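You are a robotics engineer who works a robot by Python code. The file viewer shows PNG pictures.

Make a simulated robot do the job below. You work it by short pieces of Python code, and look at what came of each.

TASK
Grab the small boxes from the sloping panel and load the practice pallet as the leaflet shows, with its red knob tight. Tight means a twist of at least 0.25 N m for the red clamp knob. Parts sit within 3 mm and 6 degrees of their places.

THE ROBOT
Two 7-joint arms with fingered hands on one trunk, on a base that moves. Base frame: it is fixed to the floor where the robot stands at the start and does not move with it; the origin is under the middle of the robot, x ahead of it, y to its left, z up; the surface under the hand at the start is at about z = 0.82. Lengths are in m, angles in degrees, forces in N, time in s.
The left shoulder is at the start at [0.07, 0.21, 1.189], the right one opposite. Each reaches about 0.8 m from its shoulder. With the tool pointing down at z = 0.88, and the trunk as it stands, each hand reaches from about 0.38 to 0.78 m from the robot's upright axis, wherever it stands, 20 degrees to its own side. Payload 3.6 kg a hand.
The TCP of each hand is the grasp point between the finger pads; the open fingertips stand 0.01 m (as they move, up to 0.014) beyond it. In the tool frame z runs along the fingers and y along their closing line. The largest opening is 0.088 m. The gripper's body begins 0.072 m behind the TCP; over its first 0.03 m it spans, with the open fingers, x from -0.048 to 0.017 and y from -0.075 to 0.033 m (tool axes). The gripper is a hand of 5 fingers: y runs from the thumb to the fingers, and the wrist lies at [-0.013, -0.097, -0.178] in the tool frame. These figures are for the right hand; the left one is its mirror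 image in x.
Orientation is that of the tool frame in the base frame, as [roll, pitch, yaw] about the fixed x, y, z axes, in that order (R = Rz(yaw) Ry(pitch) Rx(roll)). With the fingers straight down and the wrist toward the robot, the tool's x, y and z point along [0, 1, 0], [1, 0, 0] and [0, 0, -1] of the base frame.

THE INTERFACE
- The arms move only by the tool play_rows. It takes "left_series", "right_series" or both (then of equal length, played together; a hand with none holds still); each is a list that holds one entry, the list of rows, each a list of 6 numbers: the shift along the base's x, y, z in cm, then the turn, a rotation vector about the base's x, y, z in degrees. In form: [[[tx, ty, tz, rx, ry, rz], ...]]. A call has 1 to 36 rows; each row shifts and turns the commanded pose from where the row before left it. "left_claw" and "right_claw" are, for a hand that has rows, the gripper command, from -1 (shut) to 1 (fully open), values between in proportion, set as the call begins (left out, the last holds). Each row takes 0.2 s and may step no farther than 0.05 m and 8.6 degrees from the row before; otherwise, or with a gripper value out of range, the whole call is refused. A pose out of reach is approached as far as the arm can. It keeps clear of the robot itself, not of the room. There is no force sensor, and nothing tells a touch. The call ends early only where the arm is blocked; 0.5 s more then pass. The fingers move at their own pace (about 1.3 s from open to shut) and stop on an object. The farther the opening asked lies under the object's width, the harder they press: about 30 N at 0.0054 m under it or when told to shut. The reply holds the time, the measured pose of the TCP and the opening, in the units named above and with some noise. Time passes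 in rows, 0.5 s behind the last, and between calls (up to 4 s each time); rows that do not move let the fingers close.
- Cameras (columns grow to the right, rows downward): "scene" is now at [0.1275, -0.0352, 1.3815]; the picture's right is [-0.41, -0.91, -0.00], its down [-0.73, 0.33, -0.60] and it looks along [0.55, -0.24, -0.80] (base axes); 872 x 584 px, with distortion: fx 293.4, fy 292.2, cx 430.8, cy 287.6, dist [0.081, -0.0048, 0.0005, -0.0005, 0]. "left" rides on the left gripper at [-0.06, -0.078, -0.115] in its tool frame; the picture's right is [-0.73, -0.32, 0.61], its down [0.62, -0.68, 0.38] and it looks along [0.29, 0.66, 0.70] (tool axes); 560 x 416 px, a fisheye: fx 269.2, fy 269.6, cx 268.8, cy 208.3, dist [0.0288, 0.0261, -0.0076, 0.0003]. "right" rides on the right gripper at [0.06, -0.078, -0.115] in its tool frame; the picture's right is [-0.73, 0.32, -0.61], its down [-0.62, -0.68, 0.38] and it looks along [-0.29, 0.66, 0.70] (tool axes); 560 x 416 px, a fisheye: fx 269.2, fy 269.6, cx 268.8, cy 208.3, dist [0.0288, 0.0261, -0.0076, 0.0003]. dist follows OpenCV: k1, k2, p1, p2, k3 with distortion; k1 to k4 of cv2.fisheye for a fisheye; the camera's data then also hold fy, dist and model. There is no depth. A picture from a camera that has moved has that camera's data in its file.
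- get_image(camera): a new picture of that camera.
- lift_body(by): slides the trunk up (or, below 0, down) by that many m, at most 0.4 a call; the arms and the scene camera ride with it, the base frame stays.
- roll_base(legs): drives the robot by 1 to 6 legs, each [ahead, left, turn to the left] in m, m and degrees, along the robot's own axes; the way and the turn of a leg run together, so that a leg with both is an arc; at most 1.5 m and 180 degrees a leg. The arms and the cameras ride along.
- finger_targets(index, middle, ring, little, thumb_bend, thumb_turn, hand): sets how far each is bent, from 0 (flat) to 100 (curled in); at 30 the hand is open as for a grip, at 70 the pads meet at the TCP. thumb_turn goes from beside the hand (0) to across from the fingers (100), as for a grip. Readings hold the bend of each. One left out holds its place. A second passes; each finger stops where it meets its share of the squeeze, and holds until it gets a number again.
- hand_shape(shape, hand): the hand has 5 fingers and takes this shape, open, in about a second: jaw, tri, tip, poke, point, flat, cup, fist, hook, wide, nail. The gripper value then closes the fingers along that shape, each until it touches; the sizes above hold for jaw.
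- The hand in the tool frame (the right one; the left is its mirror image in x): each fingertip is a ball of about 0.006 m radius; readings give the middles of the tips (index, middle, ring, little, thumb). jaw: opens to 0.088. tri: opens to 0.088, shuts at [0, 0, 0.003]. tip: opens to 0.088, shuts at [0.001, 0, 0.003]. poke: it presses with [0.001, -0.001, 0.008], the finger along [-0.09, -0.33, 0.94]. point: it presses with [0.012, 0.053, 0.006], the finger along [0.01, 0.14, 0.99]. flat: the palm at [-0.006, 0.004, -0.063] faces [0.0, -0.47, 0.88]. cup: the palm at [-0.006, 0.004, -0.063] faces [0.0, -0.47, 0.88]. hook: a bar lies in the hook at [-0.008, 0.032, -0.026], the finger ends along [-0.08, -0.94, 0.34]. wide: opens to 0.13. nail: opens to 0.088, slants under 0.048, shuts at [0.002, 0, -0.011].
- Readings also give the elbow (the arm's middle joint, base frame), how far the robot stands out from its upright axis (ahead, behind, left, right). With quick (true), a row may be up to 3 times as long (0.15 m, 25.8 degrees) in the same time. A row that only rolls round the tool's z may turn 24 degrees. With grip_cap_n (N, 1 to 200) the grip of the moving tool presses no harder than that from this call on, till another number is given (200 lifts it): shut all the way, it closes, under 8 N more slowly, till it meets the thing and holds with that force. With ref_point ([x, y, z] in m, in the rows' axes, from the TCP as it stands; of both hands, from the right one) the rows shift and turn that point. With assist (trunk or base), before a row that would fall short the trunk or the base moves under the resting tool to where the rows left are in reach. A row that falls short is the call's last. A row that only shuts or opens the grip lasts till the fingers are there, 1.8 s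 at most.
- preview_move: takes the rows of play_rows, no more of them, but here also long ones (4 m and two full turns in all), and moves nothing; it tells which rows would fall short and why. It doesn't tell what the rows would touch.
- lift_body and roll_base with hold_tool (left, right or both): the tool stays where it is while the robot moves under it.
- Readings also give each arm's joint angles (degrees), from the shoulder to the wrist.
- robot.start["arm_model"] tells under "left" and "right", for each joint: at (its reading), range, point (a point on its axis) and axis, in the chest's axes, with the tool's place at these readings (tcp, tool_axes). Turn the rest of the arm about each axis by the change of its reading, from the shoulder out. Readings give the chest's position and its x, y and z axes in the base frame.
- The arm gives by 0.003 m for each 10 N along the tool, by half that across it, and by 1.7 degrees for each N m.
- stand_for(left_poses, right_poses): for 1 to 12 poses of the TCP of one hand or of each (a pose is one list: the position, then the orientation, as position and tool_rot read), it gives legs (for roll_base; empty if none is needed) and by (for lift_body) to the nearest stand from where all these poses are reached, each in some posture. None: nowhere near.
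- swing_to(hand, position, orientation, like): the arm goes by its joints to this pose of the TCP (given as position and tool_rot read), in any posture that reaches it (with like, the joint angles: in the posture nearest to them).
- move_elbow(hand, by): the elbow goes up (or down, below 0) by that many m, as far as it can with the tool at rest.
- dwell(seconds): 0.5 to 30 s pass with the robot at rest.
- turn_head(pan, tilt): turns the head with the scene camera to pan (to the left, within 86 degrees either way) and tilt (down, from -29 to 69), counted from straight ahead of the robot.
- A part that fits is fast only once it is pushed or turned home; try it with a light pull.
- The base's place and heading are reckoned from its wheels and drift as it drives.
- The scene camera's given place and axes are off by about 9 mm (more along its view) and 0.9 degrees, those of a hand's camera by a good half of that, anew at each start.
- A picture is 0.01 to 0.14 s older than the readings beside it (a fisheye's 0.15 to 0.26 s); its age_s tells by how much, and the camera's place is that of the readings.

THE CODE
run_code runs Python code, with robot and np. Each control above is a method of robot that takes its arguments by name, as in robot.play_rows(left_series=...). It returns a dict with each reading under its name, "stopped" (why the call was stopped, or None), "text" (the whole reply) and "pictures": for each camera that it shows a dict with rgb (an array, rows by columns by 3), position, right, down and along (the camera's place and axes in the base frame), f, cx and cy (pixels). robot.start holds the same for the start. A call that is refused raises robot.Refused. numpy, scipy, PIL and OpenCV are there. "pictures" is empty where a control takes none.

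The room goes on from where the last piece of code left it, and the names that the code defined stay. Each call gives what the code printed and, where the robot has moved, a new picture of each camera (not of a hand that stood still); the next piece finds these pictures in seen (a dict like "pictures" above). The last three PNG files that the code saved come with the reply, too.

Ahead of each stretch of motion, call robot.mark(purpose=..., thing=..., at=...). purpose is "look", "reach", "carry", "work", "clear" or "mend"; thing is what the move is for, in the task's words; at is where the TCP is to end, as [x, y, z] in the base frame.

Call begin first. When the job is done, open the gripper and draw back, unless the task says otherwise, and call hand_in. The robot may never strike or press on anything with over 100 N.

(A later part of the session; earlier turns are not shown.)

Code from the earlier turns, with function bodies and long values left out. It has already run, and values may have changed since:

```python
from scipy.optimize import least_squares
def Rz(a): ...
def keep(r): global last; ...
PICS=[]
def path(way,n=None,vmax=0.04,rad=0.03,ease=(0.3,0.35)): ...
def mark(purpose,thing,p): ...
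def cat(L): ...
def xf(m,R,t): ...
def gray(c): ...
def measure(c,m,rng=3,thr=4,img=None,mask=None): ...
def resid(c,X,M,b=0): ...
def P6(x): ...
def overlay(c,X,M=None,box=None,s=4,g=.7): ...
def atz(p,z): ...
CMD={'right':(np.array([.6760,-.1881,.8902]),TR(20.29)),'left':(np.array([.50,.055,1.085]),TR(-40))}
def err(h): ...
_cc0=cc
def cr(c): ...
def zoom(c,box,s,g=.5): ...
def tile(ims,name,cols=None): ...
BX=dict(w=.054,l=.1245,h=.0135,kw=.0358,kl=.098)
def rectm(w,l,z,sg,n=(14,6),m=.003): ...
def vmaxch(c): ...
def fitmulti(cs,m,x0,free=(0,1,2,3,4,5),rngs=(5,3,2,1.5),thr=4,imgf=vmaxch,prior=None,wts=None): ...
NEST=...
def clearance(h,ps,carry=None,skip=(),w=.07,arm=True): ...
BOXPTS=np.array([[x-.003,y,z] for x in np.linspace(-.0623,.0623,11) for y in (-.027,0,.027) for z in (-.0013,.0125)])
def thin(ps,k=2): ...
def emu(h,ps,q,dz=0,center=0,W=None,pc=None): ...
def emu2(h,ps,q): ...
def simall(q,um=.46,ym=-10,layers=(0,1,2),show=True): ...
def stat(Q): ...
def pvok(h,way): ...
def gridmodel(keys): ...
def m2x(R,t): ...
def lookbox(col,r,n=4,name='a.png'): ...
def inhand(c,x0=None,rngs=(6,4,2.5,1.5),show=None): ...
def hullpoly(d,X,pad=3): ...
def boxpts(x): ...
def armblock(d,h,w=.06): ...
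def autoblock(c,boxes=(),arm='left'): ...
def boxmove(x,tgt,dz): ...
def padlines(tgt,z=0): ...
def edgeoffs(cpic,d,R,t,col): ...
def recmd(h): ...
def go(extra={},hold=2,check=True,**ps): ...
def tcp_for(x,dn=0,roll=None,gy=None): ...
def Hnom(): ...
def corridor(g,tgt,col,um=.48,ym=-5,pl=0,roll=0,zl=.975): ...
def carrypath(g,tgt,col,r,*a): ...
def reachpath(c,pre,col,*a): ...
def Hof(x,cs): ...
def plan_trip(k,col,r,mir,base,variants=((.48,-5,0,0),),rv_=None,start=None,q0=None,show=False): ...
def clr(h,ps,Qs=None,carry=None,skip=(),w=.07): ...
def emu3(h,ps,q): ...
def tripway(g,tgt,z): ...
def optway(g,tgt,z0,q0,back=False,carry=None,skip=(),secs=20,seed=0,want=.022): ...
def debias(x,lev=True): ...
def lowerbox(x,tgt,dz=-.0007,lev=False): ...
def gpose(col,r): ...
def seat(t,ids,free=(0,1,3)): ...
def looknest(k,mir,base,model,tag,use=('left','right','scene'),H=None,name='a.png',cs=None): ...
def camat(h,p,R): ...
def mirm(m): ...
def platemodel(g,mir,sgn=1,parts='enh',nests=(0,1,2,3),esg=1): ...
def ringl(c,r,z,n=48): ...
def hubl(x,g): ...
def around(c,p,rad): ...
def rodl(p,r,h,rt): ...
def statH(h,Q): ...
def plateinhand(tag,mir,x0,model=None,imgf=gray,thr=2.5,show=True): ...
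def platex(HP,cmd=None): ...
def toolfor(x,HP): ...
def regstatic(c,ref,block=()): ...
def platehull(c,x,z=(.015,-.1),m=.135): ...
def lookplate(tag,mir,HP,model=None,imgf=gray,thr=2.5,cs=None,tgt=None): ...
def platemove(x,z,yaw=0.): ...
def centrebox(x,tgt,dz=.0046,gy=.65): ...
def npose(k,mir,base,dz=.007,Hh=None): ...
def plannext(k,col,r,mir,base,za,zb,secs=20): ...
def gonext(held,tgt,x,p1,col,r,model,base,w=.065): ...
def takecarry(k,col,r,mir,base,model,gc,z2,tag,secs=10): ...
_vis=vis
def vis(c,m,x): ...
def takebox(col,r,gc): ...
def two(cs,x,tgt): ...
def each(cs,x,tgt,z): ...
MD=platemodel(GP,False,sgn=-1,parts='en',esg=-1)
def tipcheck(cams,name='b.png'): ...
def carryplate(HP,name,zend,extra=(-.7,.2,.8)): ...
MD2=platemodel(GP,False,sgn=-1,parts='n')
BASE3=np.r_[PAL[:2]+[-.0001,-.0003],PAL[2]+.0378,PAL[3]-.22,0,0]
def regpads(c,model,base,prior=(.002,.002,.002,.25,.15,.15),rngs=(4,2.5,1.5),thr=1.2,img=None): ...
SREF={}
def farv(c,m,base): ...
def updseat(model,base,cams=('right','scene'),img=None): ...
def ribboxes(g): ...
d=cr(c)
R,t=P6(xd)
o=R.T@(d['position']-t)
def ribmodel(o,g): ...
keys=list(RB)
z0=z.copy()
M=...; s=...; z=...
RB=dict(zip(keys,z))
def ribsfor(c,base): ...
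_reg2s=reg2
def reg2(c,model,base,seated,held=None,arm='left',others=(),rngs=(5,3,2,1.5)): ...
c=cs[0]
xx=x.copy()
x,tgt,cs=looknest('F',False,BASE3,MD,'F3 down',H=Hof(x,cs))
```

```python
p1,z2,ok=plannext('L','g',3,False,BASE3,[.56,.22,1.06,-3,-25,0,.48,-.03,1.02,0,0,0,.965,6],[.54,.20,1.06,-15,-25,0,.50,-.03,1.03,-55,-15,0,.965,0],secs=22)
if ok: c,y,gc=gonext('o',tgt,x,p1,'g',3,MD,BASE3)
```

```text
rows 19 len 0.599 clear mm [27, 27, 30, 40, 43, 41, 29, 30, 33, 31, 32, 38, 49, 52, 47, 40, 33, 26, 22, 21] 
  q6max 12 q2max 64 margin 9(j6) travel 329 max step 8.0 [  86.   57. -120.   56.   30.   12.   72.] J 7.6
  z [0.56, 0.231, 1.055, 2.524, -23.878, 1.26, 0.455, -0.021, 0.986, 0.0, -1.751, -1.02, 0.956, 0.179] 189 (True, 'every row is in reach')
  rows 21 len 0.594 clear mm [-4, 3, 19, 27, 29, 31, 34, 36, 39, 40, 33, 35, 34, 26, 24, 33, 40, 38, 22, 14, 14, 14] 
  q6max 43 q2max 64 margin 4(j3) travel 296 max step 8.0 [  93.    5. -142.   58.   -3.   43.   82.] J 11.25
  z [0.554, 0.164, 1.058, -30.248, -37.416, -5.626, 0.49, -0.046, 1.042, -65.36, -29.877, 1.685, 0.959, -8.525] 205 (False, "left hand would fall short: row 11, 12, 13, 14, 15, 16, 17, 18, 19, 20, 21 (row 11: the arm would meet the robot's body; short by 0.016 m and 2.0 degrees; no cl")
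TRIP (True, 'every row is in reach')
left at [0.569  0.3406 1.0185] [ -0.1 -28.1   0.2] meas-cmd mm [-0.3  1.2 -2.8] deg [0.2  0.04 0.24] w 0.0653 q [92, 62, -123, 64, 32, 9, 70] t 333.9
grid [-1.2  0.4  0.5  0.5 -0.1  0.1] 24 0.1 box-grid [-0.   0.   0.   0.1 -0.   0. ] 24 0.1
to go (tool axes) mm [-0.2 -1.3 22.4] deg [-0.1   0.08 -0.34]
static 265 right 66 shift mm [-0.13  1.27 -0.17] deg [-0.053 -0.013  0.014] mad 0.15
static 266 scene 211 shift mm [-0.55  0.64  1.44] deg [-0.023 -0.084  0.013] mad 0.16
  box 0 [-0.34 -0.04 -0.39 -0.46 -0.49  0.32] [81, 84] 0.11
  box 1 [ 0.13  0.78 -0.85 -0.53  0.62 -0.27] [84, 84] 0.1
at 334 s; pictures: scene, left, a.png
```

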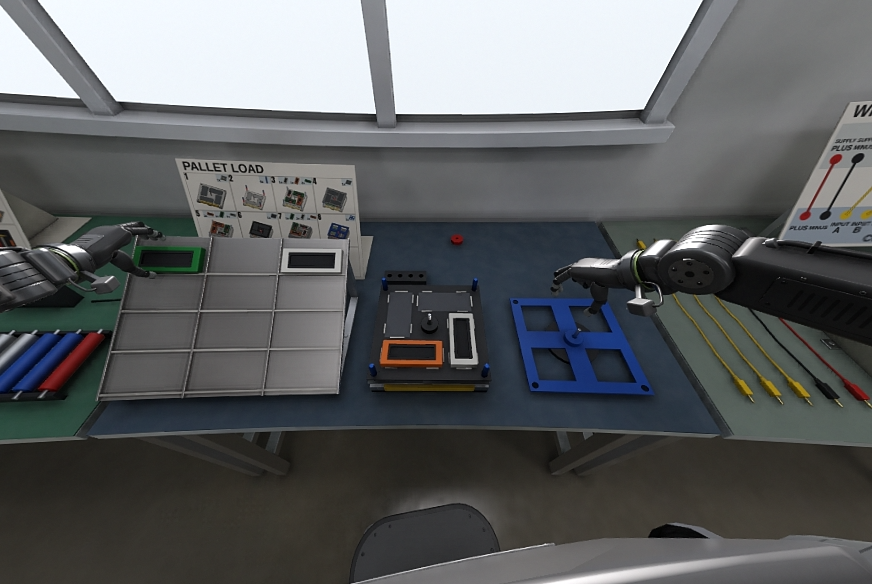

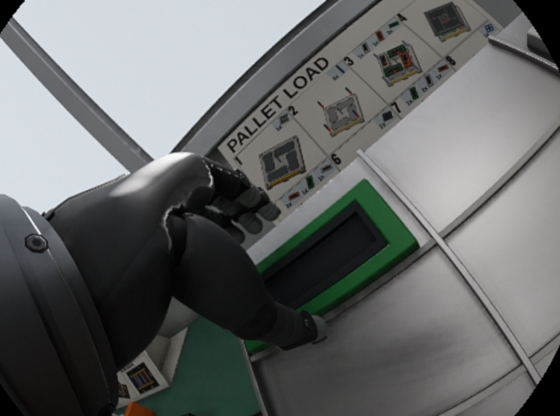

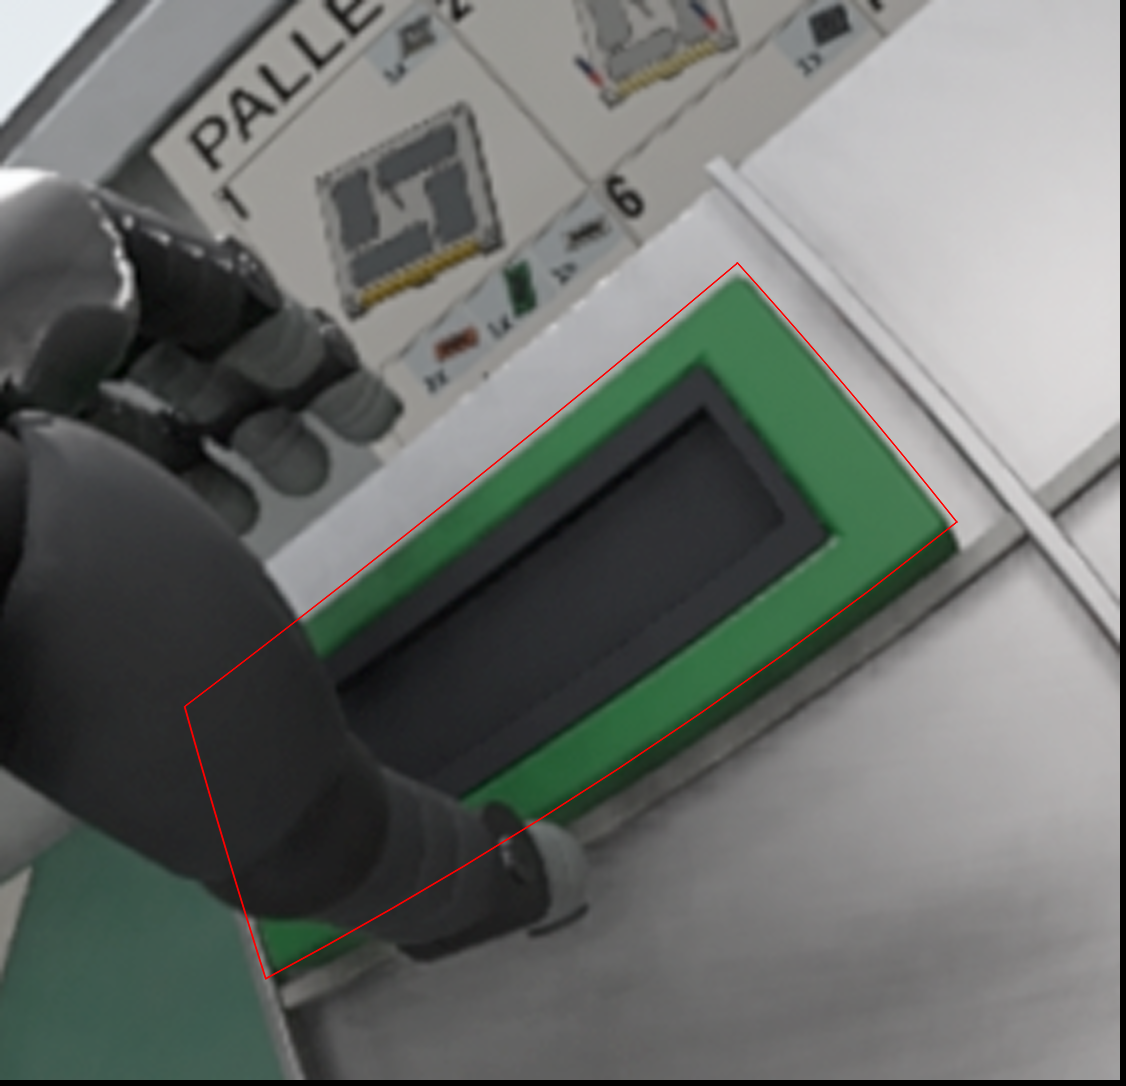

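```python
Rg=CMD['left'][1]; gc=(CMD['left'][0]+Rg@np.array([-.0001,-.0005,.0237]),Rg)
Hh=takebox('g',3,gc); tg=npose('L',False,BASE3,.0068,Hh); q0=last['left_joint angles']
cands=[]
for z0,sd_ in ((z2,0),([.55,.17,1.06,-5,-20,0,.51,-.04,1.04,-35,-3,0,.965,0],1),([.55,.17,1.06,-25,-28,5,.51,-.04,1.04,-65,-18,8,.965,0],2)):
    cands.append(optway(CMD['left'],tg,z0,q0,carry=BOXPTS,secs=15,seed=sd_))
```

```text
left at [0.581  0.3389 0.9986] [ -0.2 -28.1   0.2] meas-cmd mm [ 1.  -0.3 -1.6] deg [ 0.19 -0.03  0.15] w 0.0514 q [86, 59, -119, 58, 33, 11, 68] t 336.9
in hand (box axes) mm/deg [-1.13  1.39 -0.39  0.34 -0.51 -0.29] sd [0.6  0.07 1.   0.17 0.81 0.32] 47 0.17
  rows 20 len 0.591 clear mm [-2, 4, 21, 29, 32, 35, 39, 42, 45, 47, 43, 38, 37, 30, 24, 39, 42, 23, 15, 15, 15] 
  q6max 43 q2max 65 margin 5(j3) travel 292 max step 8.0 [  92.    5. -142.   58.   -3.   43.   82.] J 10.59
  z [0.526, 0.148, 1.056, -43.842, -35.761, 0.383, 0.482, -0.043, 1.037, -75.891, -16.167, -0.554, 0.963, -6.829] 120 (True, 'every row is in reach')
  rows 22 len 0.588 clear mm [-2, 3, 19, 29, 30, 33, 36, 31, 38, 39, 38, 38, 38, 34, 31, 23, 27, 44, 29, 17, 15, 15, 15] 
  q6max 12 q2max 62 margin 5(j3) travel 608 max step 16.0 [  77.   15. -106.   58.  128.  -51.  -75.] J 11.63
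  z [0.544, 0.176, 1.039, -6.707, -12.132, 7.587, 0.485, -0.043, 1.041, -52.226, 0.165, -0.041, 0.958, 1.632] 98 (True, 'every row is in reach')
  rows 20 len 0.591 clear mm [-2, 4, 21, 30, 34, 38, 42, 44, 43, 41, 35, 29, 27, 25, 27, 42, 42, 20, 15, 15, 15] 
  q6max 43 q2max 61 margin 5(j3) travel 270 max step 7.0 [  92.    5. -142.   58.   -3.   43.   82.] J 10.34
  z [0.567, 0.225, 1.058, -35.106, -26.081, 7.378, 0.522, -0.082, 1.033, -85.949, -7.763, 9.24, 0.958, -0.773] 96 (True, 'every row is in reach')
at 337 s; pictures: scene, left
```

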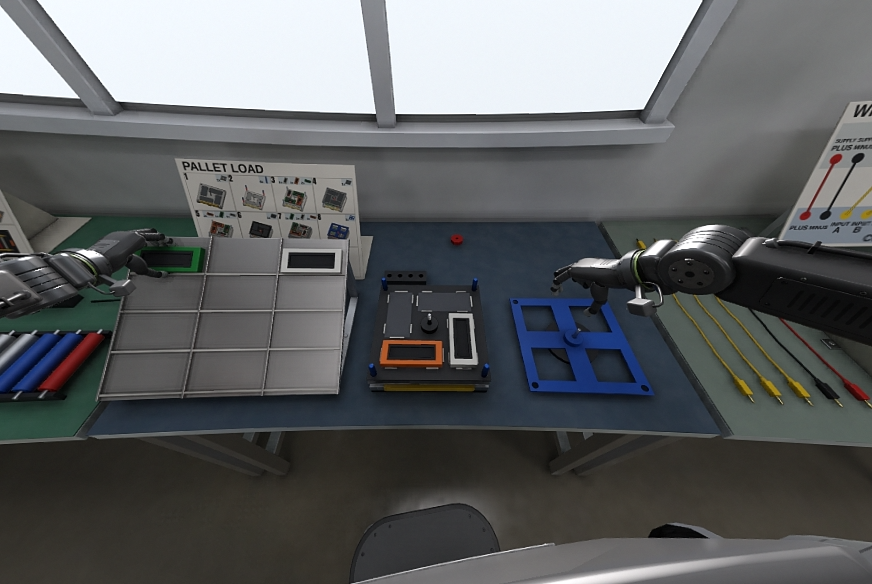

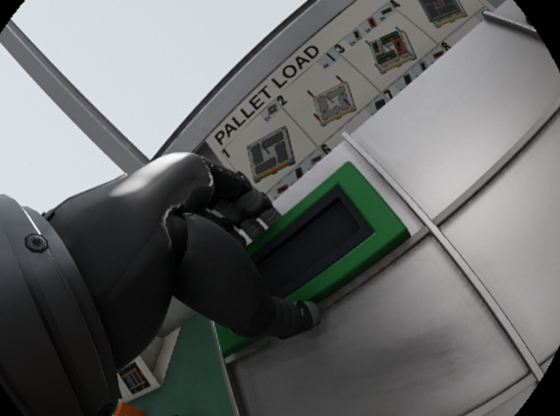

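```python
p2=cands[2][0]; clearance('left',p2[3:],BOXPTS)
mark('carry','green box',tg[0]); go(left=p2); err('left')
x,tgt,cs=looknest('L',False,BASE3,MD,'L3 above',H=(Hnom()[0],Hh[1])); x2=two(cs,x,tgt)
```

```text
clear mm: load-postBL 15@15, load-boxes 25@10, load-panel 27@11, hand-stud 28@16 n 17
left at [ 0.5175 -0.1413  0.9065] [-91.3   0.    0.3] meas-cmd mm [ 1.5  0.3 -1.9] deg [-0.   -0.27  0.02] w 0.0505 q [87, 13, -124, 61, -30, 44, 96] t 342.7
reg 268 left [ 0.42  0.4  -1.75  0.07 -0.18 -0.02] 118 0.28
static 269 right 64 shift mm [ 0.25 -0.53 -0.35] deg [-0.018  0.123  0.505] mad 0.17
static 270 scene 155 shift mm [ 2.28 -0.91 -1.73] deg [ 0.041  0.133 -0.011] mad 0.38
tool reg-cmd [ 1.2 -0.2 -0.2] in hand [-1.1  1.8 -3.4  0.8 -0.4  0.3]
box-nest left only [ 1.8  2.5  6.6 -0.7 -0.4 -0.2] all [ 2.31  0.92  3.77 -0.1  -0.39  0.42] sd [0.05 0.06 0.09 0.1  0.26 0.16] [48, 43, 62] 0.19
ends (nest axes; +y end, -y end) mm [[-0.7, 2.4, 4.2], [-0.9, 2.4, 3.4]]
right+scene [ 2.85  1.36  3.09  0.34 -1.41 -0.33] [0.19 0.07 0.11 0.15 0.54 0.21] 0.15
at 343 s; pictures: scene, left, a.png
```

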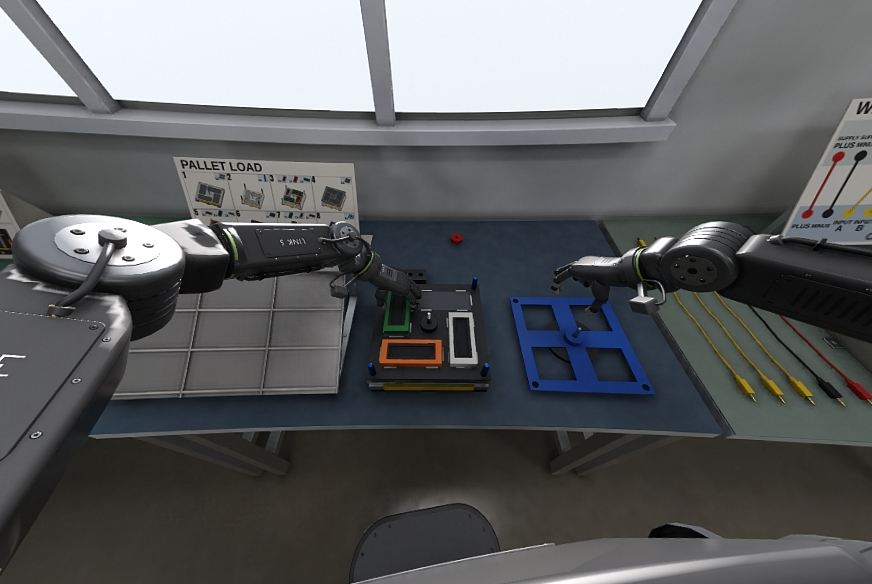

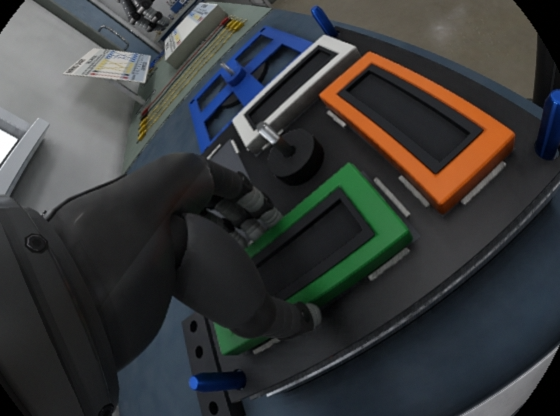

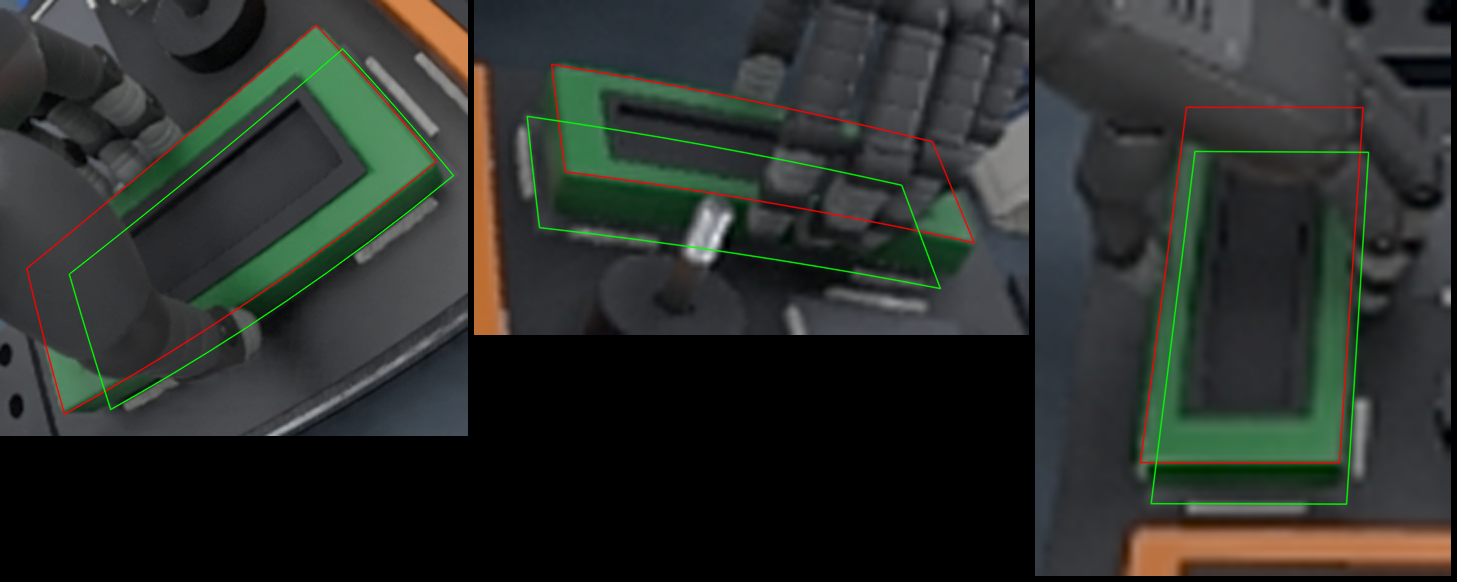

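```python
SREF_=dict(SREF); SREF.clear()
def reg2(c,model,base,seated,held=None,arm='left',others=(),rngs=(4,2.5,1.5)):
    hb=[] if held is None else [held]; autoblock(c,list(seated)+hb,arm); L=[_vis(c,cat([MD2,ribsfor(c,base)]),base)]; Rb,tb=P6(base)
    for s in (seated if c['cam']!='scene' else []):
        autoblock(c,hb,arm); R,t=P6(s); L.append(_vis(c,xf(rectm(BX['kw'],BX['kl'],0,1,n=(12,5)),Rb.T@R,Rb.T@(t-tb)),base))
    autoblock(c,hb,arm); regpads(c,cat(L),base,rngs=rngs,img=vmaxch(c),thr=1.5,prior=(.002,.002,.002,.25,.15,.15) if c['cam']!='scene' else (.001,.001,.0007,.1,.1,.1)); c['block']=c['block0']; c['regm']=cat(L)
x,tgt,cs=looknest('L',False,BASE3,MD,'L3 above',H=(Hnom()[0],Hh[1]),cs=cs); x2=two(cs,x,tgt); _=each(cs,x,tgt,.0047)
```

```text
reg 268 left [ 0.4   0.41 -1.73  0.06 -0.21 -0.04] 123 0.34
reg 269 right [-0.83 -0.7   0.38 -0.06 -0.07 -0.04] 182 0.17
reg 270 scene [-0.04  0.34 -0.11  0.02  0.01  0.  ] 51 0.32
tool reg-cmd [ 1.3 -0.2 -0.3] in hand [-1.2  1.7 -3.2  0.8 -0.7  0.3]
box-nest left only [ 1.8  2.5  6.6 -0.7 -0.4 -0.2] all [ 2.24  1.01  3.97 -0.16 -0.68  0.37] sd [0.05 0.05 0.07 0.09 0.24 0.13] [48, 45, 62] 0.17
ends (nest axes; +y end, -y end) mm [[-0.7, 2.3, 4.3], [-1.0, 2.3, 3.6]]
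right+scene [ 2.63  1.32  3.51  0.33 -1.49 -0.27] [0.19 0.07 0.13 0.15 0.53 0.25] 0.15
left [ 2.2   1.33  4.7  -0.58  0.    0.  ] 48 0.22
right [ 1.45 -0.54  4.7  -0.04  0.    0.  ] 44 0.09
scene [2.4  1.16 4.7  0.35 0.   0.  ] 62 0.11
at 343 s; pictures: a.png
```

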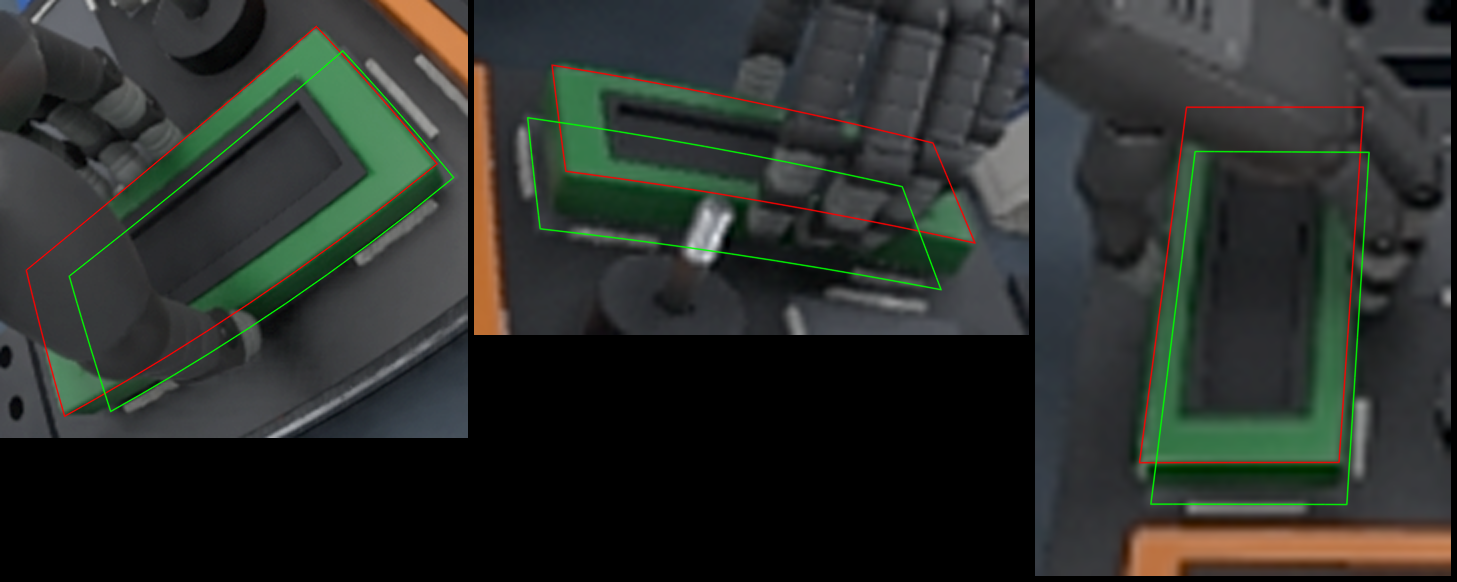

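```python
xx=tgt+[.0024,.0009,.004,-.1,0,0]
t1=boxmove(debias(xx,False),tgt,-.0007); mid=(atz(t1[0],CMD['left'][0][2]+.0002),t1[1])
go(left=path([CMD['left'],mid],n=2)+path([mid,t1],n=2)[1:]); err('left')
x,tgt,cs=looknest('L',False,BASE3,MD,'L3 down',H=Hof(x,cs)); x2=two(cs,x,tgt)
```

```text
left at [ 0.5133 -0.1426  0.9036] [-90.9  -0.1   0.3] meas-cmd mm [-0.1 -0.1 -0.1] deg [-0.06 -0.28  0.35] w 0.0499 q [87, 13, -124, 62, -30, 42, 97] t 344.5
reg 271 left [-0.08  0.65 -1.35  0.03 -0.07  0.03] 106 0.21
reg 272 right [-1.02 -0.8   0.49 -0.04 -0.04 -0.07] 160 0.16
reg 273 scene [ 0.    0.5  -0.16  0.02  0.01 -0.01] 45 0.24
tool reg-cmd [ 0.  -0.8  1.1] in hand [-1.   1.7 -2.   0.9 -0.9 -1.7]
box-nest left only [-2.  -1.3  0.8  0.3 -4.  -1.9] all [-1.64 -0.74  1.85  0.41 -1.03 -1.47] sd [0.04 0.04 0.07 0.07 0.21 0.13] [47, 37, 62] 0.15
ends (nest axes; +y end, -y end) mm [[0.7, -2.0, 0.4], [1.4, -2.0, 3.3]]
right+scene [-1.06 -0.65  1.78  0.19 -2.07 -1.14] [0.18 0.07 0.14 0.15 0.5  0.25] 0.14
at 345 s; pictures: scene, left, a.png
```

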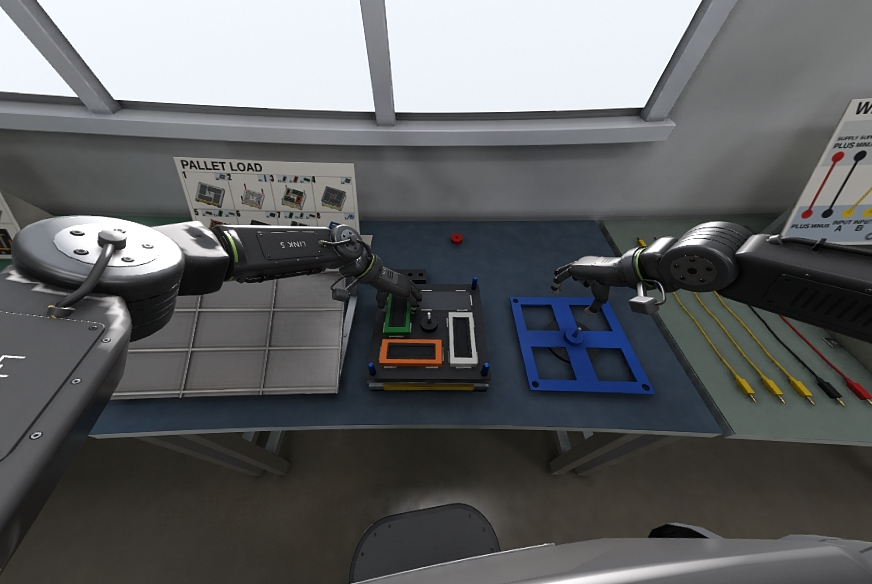

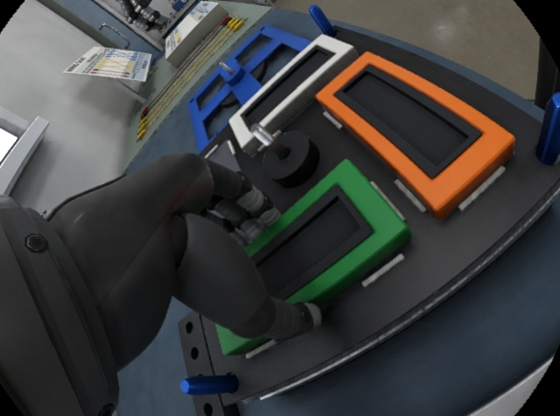

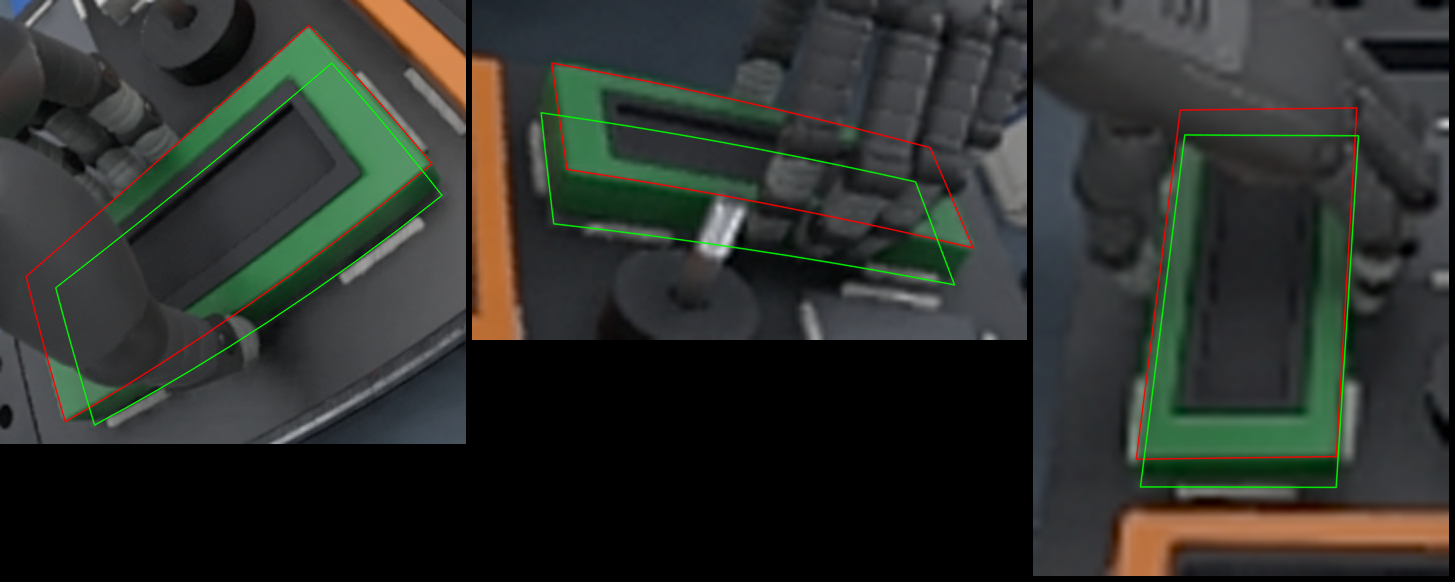

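```python
p,R=CMD['left']; t1=(p+[.0019,.0011,.0007],Rz(-.35)@R)
go(left=path([CMD['left'],t1],n=2)); err('left')
x,tgt,cs=looknest('L',False,BASE3,MD,'L3 down2',H=Hof(x,cs)); x2=two(cs,x,tgt)
```

```text
left at [ 0.515  -0.1429  0.9032] [-91.3   0.    0.3] meas-cmd mm [-0.3 -1.5 -1.2] deg [ 0.03 -0.25  0.22] w 0.0509 q [86, 13, -124, 61, -30, 43, 96] t 345.9
reg 274 left [-0.    0.06 -1.54  0.03 -0.13  0.03] 106 0.27
reg 275 right [-0.66 -0.85  0.36 -0.09 -0.07 -0.05] 162 0.15
reg 276 scene [ 0.24  0.11 -0.23  0.03  0.02  0.01] 49 0.28
tool reg-cmd [-0.3 -1.6  0.3] in hand [-1.6  1.2 -1.7  0.9 -3.7 -1.2]
box-nest left only [-0.3 -0.   1.6 -0.3 -2.2 -1.4] all [-0.55  0.21  1.91 -0.11 -3.68 -1.07] sd [0.08 0.06 0.1  0.08 0.42 0.16] [47, 40, 63] 0.17
ends (nest axes; +y end, -y end) mm [[0.9, -0.8, 0.9], [0.6, -0.8, 3.0]]
right+scene [ 0.65  0.61  0.3  -0.45 -1.56 -0.83] [0.11 0.04 0.09 0.09 0.33 0.16] 0.1
at 346 s; pictures: scene, a.png
```

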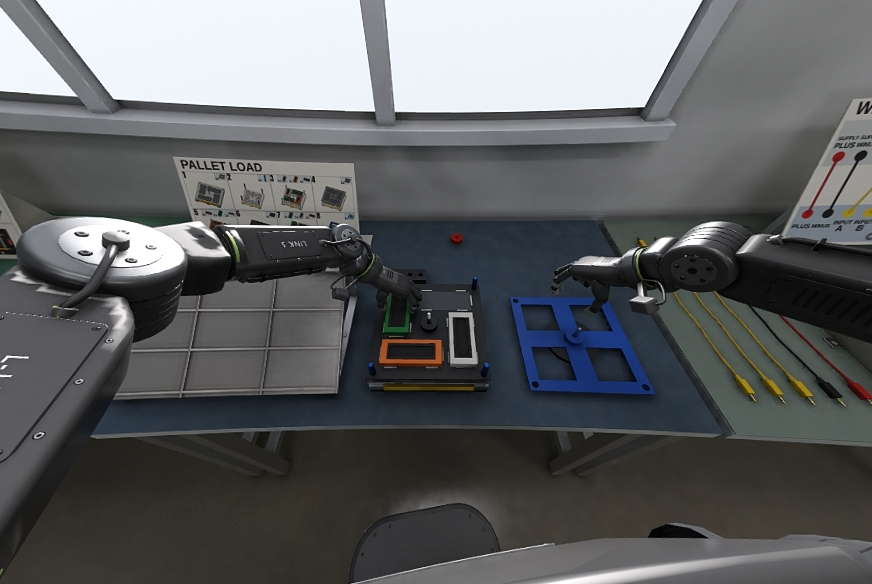

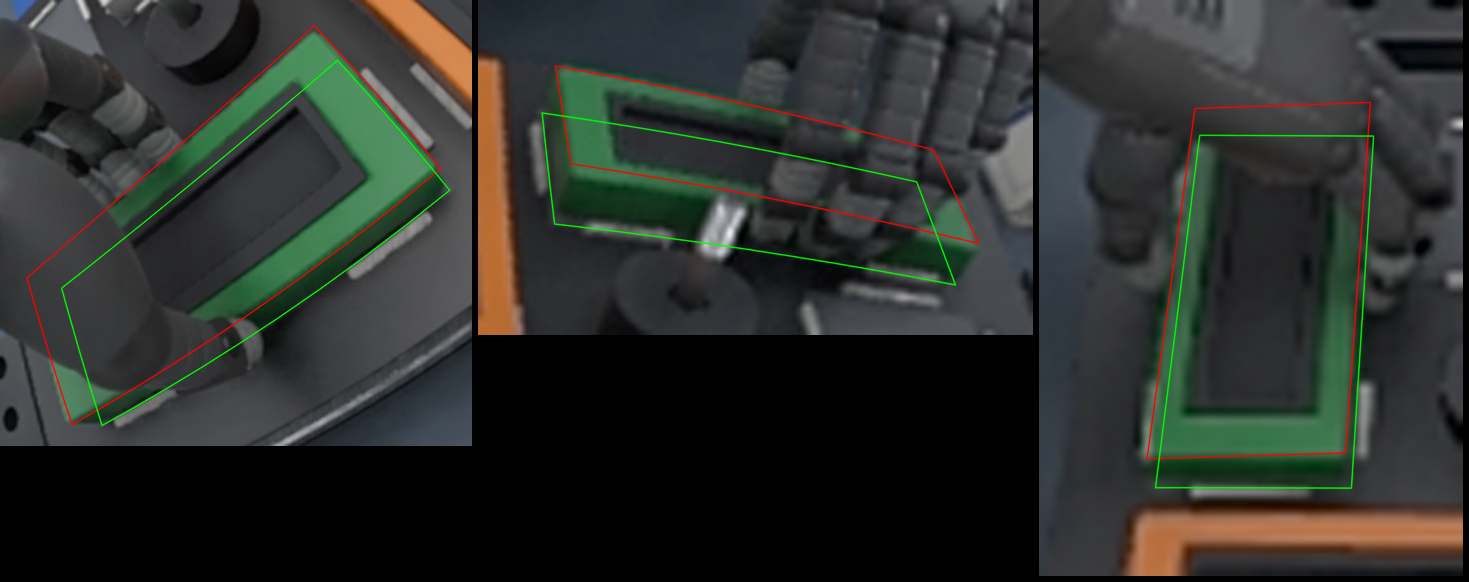

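```python
m=rectm(BX['kw'],BX['kl'],0,1,n=(30,12))
for ids in ([271,272,273],[274,275,276]):
    cc_=[PICS[i] for i in ids]; xx,Ms,mad,sd=fitmulti(cc_,m,tgt+[0,0,.001,0,-.7,-1],rngs=(3,2,1.5),prior=[.003,.003,.003,3,.15,3]); print(((xx-tgt)*[1e3,1e3,1e3,1,1,1]).round(2),round(mad,2))
tile([zoom(PICS[i],(320,150,440,290),6,.6) for i in (271,274)]+[zoom(PICS[i],(100,5,215,70),7,.6) for i in (272,275)],'a.png',cols=2)
```

```text
[-1.61 -0.74  1.88  0.41 -0.73 -1.36] 0.13
[-0.   -0.11  1.44  0.22 -0.75 -0.41] 0.24
at 346 s; pictures: a.png
```

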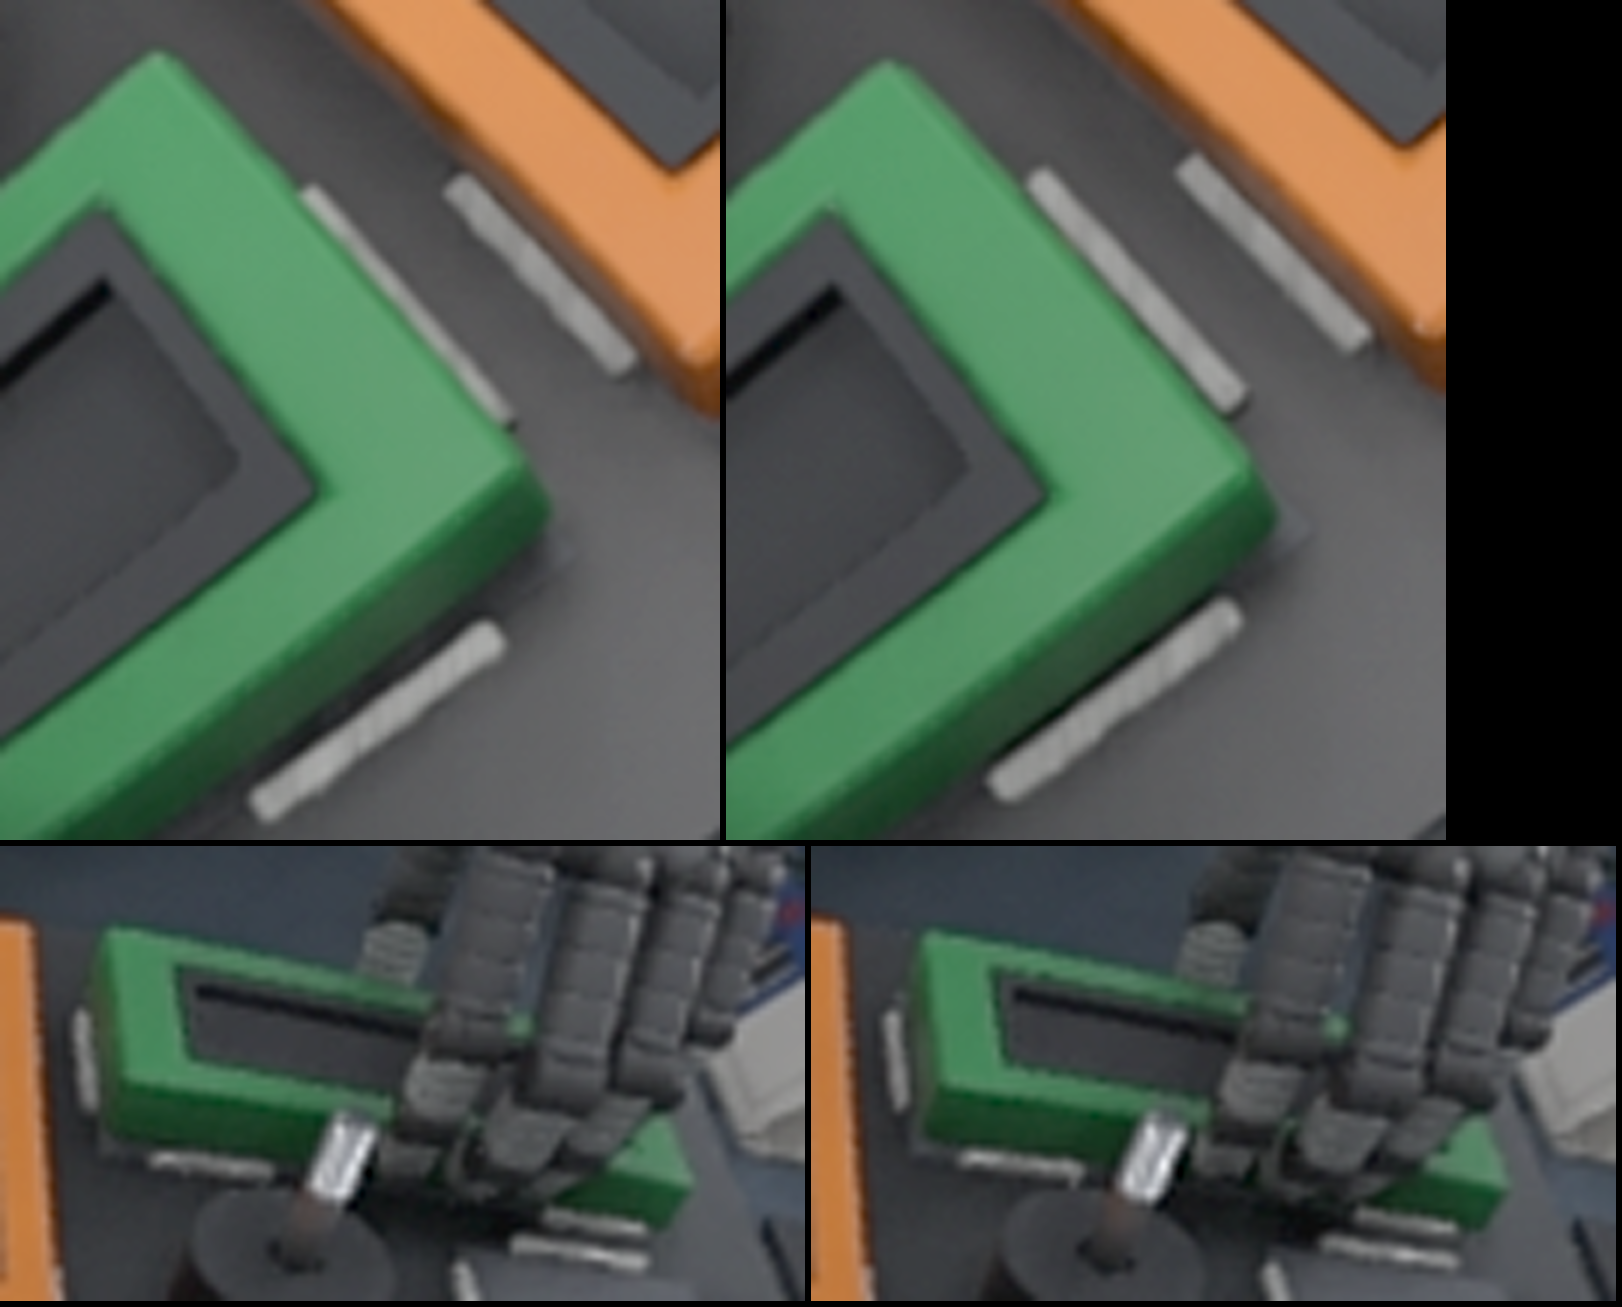

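```python
p,R=CMD['left']; t1=(p+[0,0,-.0016],R)
go(left=[CMD['left'],t1]); err('left')
x,tgt,cs=looknest('L',False,BASE3,MD,'L3 down3',H=(Hnom()[0],Hh[1])); x2=two(cs,x,tgt)
```

```text
left at [ 0.5152 -0.1426  0.9027] [-91.4   0.    0.3] meas-cmd mm [-0.1 -1.2 -0. ] deg [ 0.04 -0.28  0.2 ] w 0.0505 q [86, 13, -124, 61, -30, 44, 96] t 347.1
reg 277 left [-0.06 -0.06 -1.04  0.04 -0.12  0.05] 111 0.23
reg 278 right [-0.94 -0.9   0.36 -0.05 -0.04 -0.04] 159 0.16
reg 279 scene [ 0.04  0.2  -0.13  0.03  0.01 -0.  ] 50 0.23
tool reg-cmd [ 0.1 -1.2  0.9] in hand [-0.9  1.7 -2.6  1.1 -0.4 -0.1]
box-nest left only [-0.1  1.2  2.2 -0.2 -0.6 -0.3] all [ 0.32 -0.09  0.04  0.09 -0.45  0.09] sd [0.05 0.05 0.09 0.09 0.24 0.16] [47, 37, 62] 0.17
ends (nest axes; +y end, -y end) mm [[0.1, 0.3, 0.1], [0.3, 0.3, -0.0]]
right+scene [ 1.12  0.19 -0.62 -0.13 -2.15 -0.3 ] [0.18 0.07 0.16 0.16 0.53 0.29] 0.15
at 347 s; pictures: scene, a.png
```

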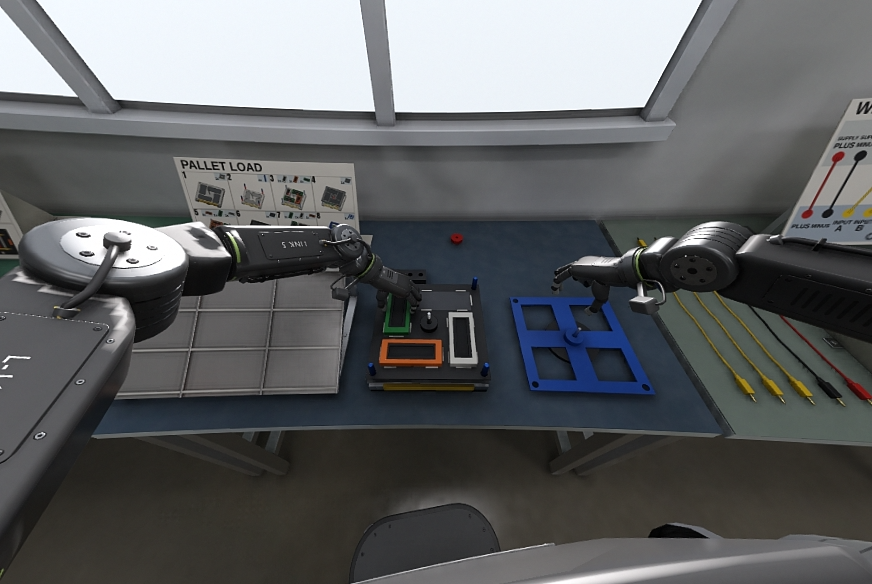

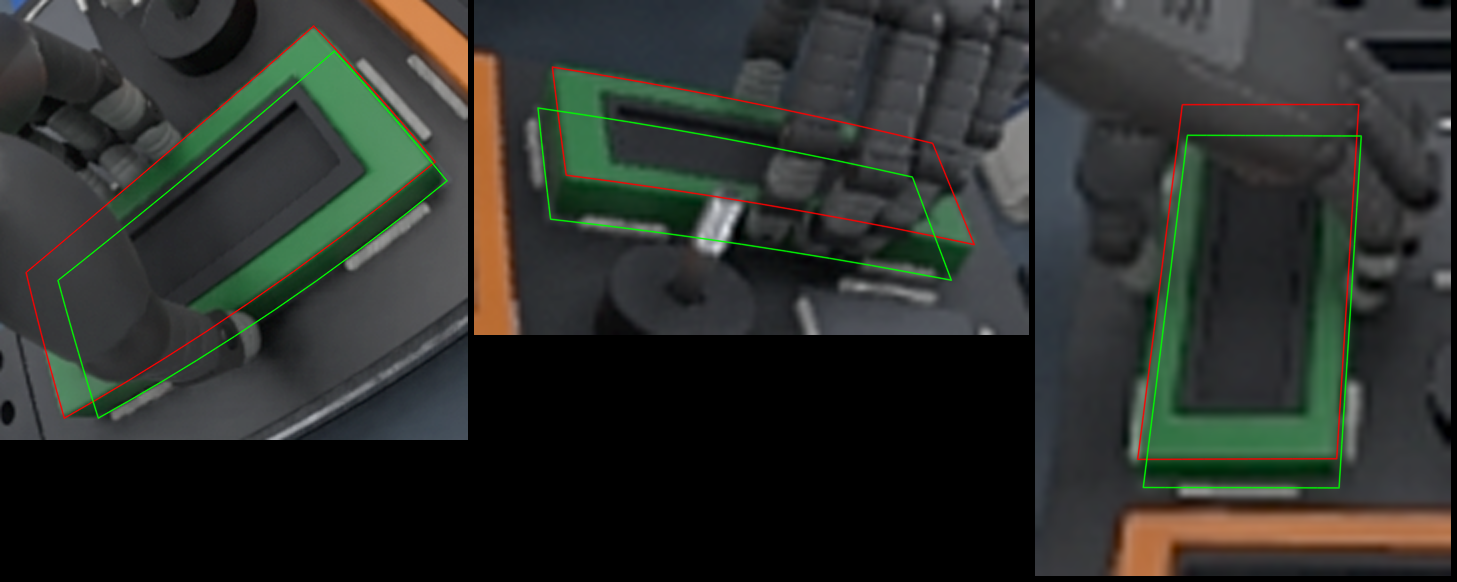

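```python
p1,z2,ok=plannext('B','w',3,False,BASE3,[.53,-.05,1.04,-45,-20,0,.97,0],[.55,-.09,1.04,0,-12,0,.965,0],secs=20)
if ok: c,y,gc=gonext('g',tgt,x,p1,'w',3,MD,BASE3)
```

```text
rows 18 len 0.264 clear mm [27, 27, 30, 39, 48, 38, 31, 25, 23, 25, 28, 30, 28, 25, 22, 21, 20, 21, 21] 
  q6max 45 q2max 44 margin 13(j3) travel 275 max step 8.0 [  99.   40. -133.   99.   -2.  -42.  119.] J 5.26
  z [0.535, -0.046, 1.017, -40.652, -29.534, 11.915, 0.955, -0.794] 141 (True, 'every row is in reach')
  rows 12 len 0.371 clear mm [-4, 7, 26, 27, 27, 22, 31, 62, 43, 29, 15, 13, 14] 
  q6max -42 q2max 42 margin 12(j3) travel 228 max step 10.0 [  90.   -9. -130.   68.   60.  -45.   94.] J 6.86
  z [0.556, -0.078, 1.03, -2.26, -15.063, 0.994, 0.955, -1.977] 225 (False, 'left hand would fall short: row 6, 7, 8, 9, 10, 11, 12 (row 6: the arm is stretched; short by 0.016 m and 1.0 degrees; no clear posture reaches the last pose fr')
TRIP (True, 'every row is in reach')
left at [0.5683 0.049  1.0186] [ -0.  -28.1   0. ] meas-cmd mm [ 0.   0.2 -2.6] deg [ 0.04 -0.04  0.22] w 0.065 q [96, 48, -123, 106, 3, -45, 106] t 352.4
grid [-1.7  0.  -1.6  0.2  0.  -0. ] 25 0.1 box-grid [-0.  -0.  -0.   0.1 -0.   0. ] 25 0.07
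to go (tool axes) mm [-0.4 -1.5 25.3] deg [ 0.05 -0.01 -0.1 ]
reg 281 right [-0.89 -0.87  0.38 -0.05 -0.04 -0.01] 210 0.18
reg 282 scene [ 0.02  1.04  0.08 -0.02  0.07  0.03] 118 0.31
  box 0 [-0.53 -0.28 -0.08 -0.45 -0.23  0.16] [81, 84] 0.08
  box 1 [ 0.01  0.08 -0.19 -0.62  0.01 -0.08] [84, 84] 0.09
  box 2 [ 0.21 -0.64 -0.05  0.02 -0.39 -0.17] [62, 84] 0.13
at 352 s; pictures: scene, left, a.png
```

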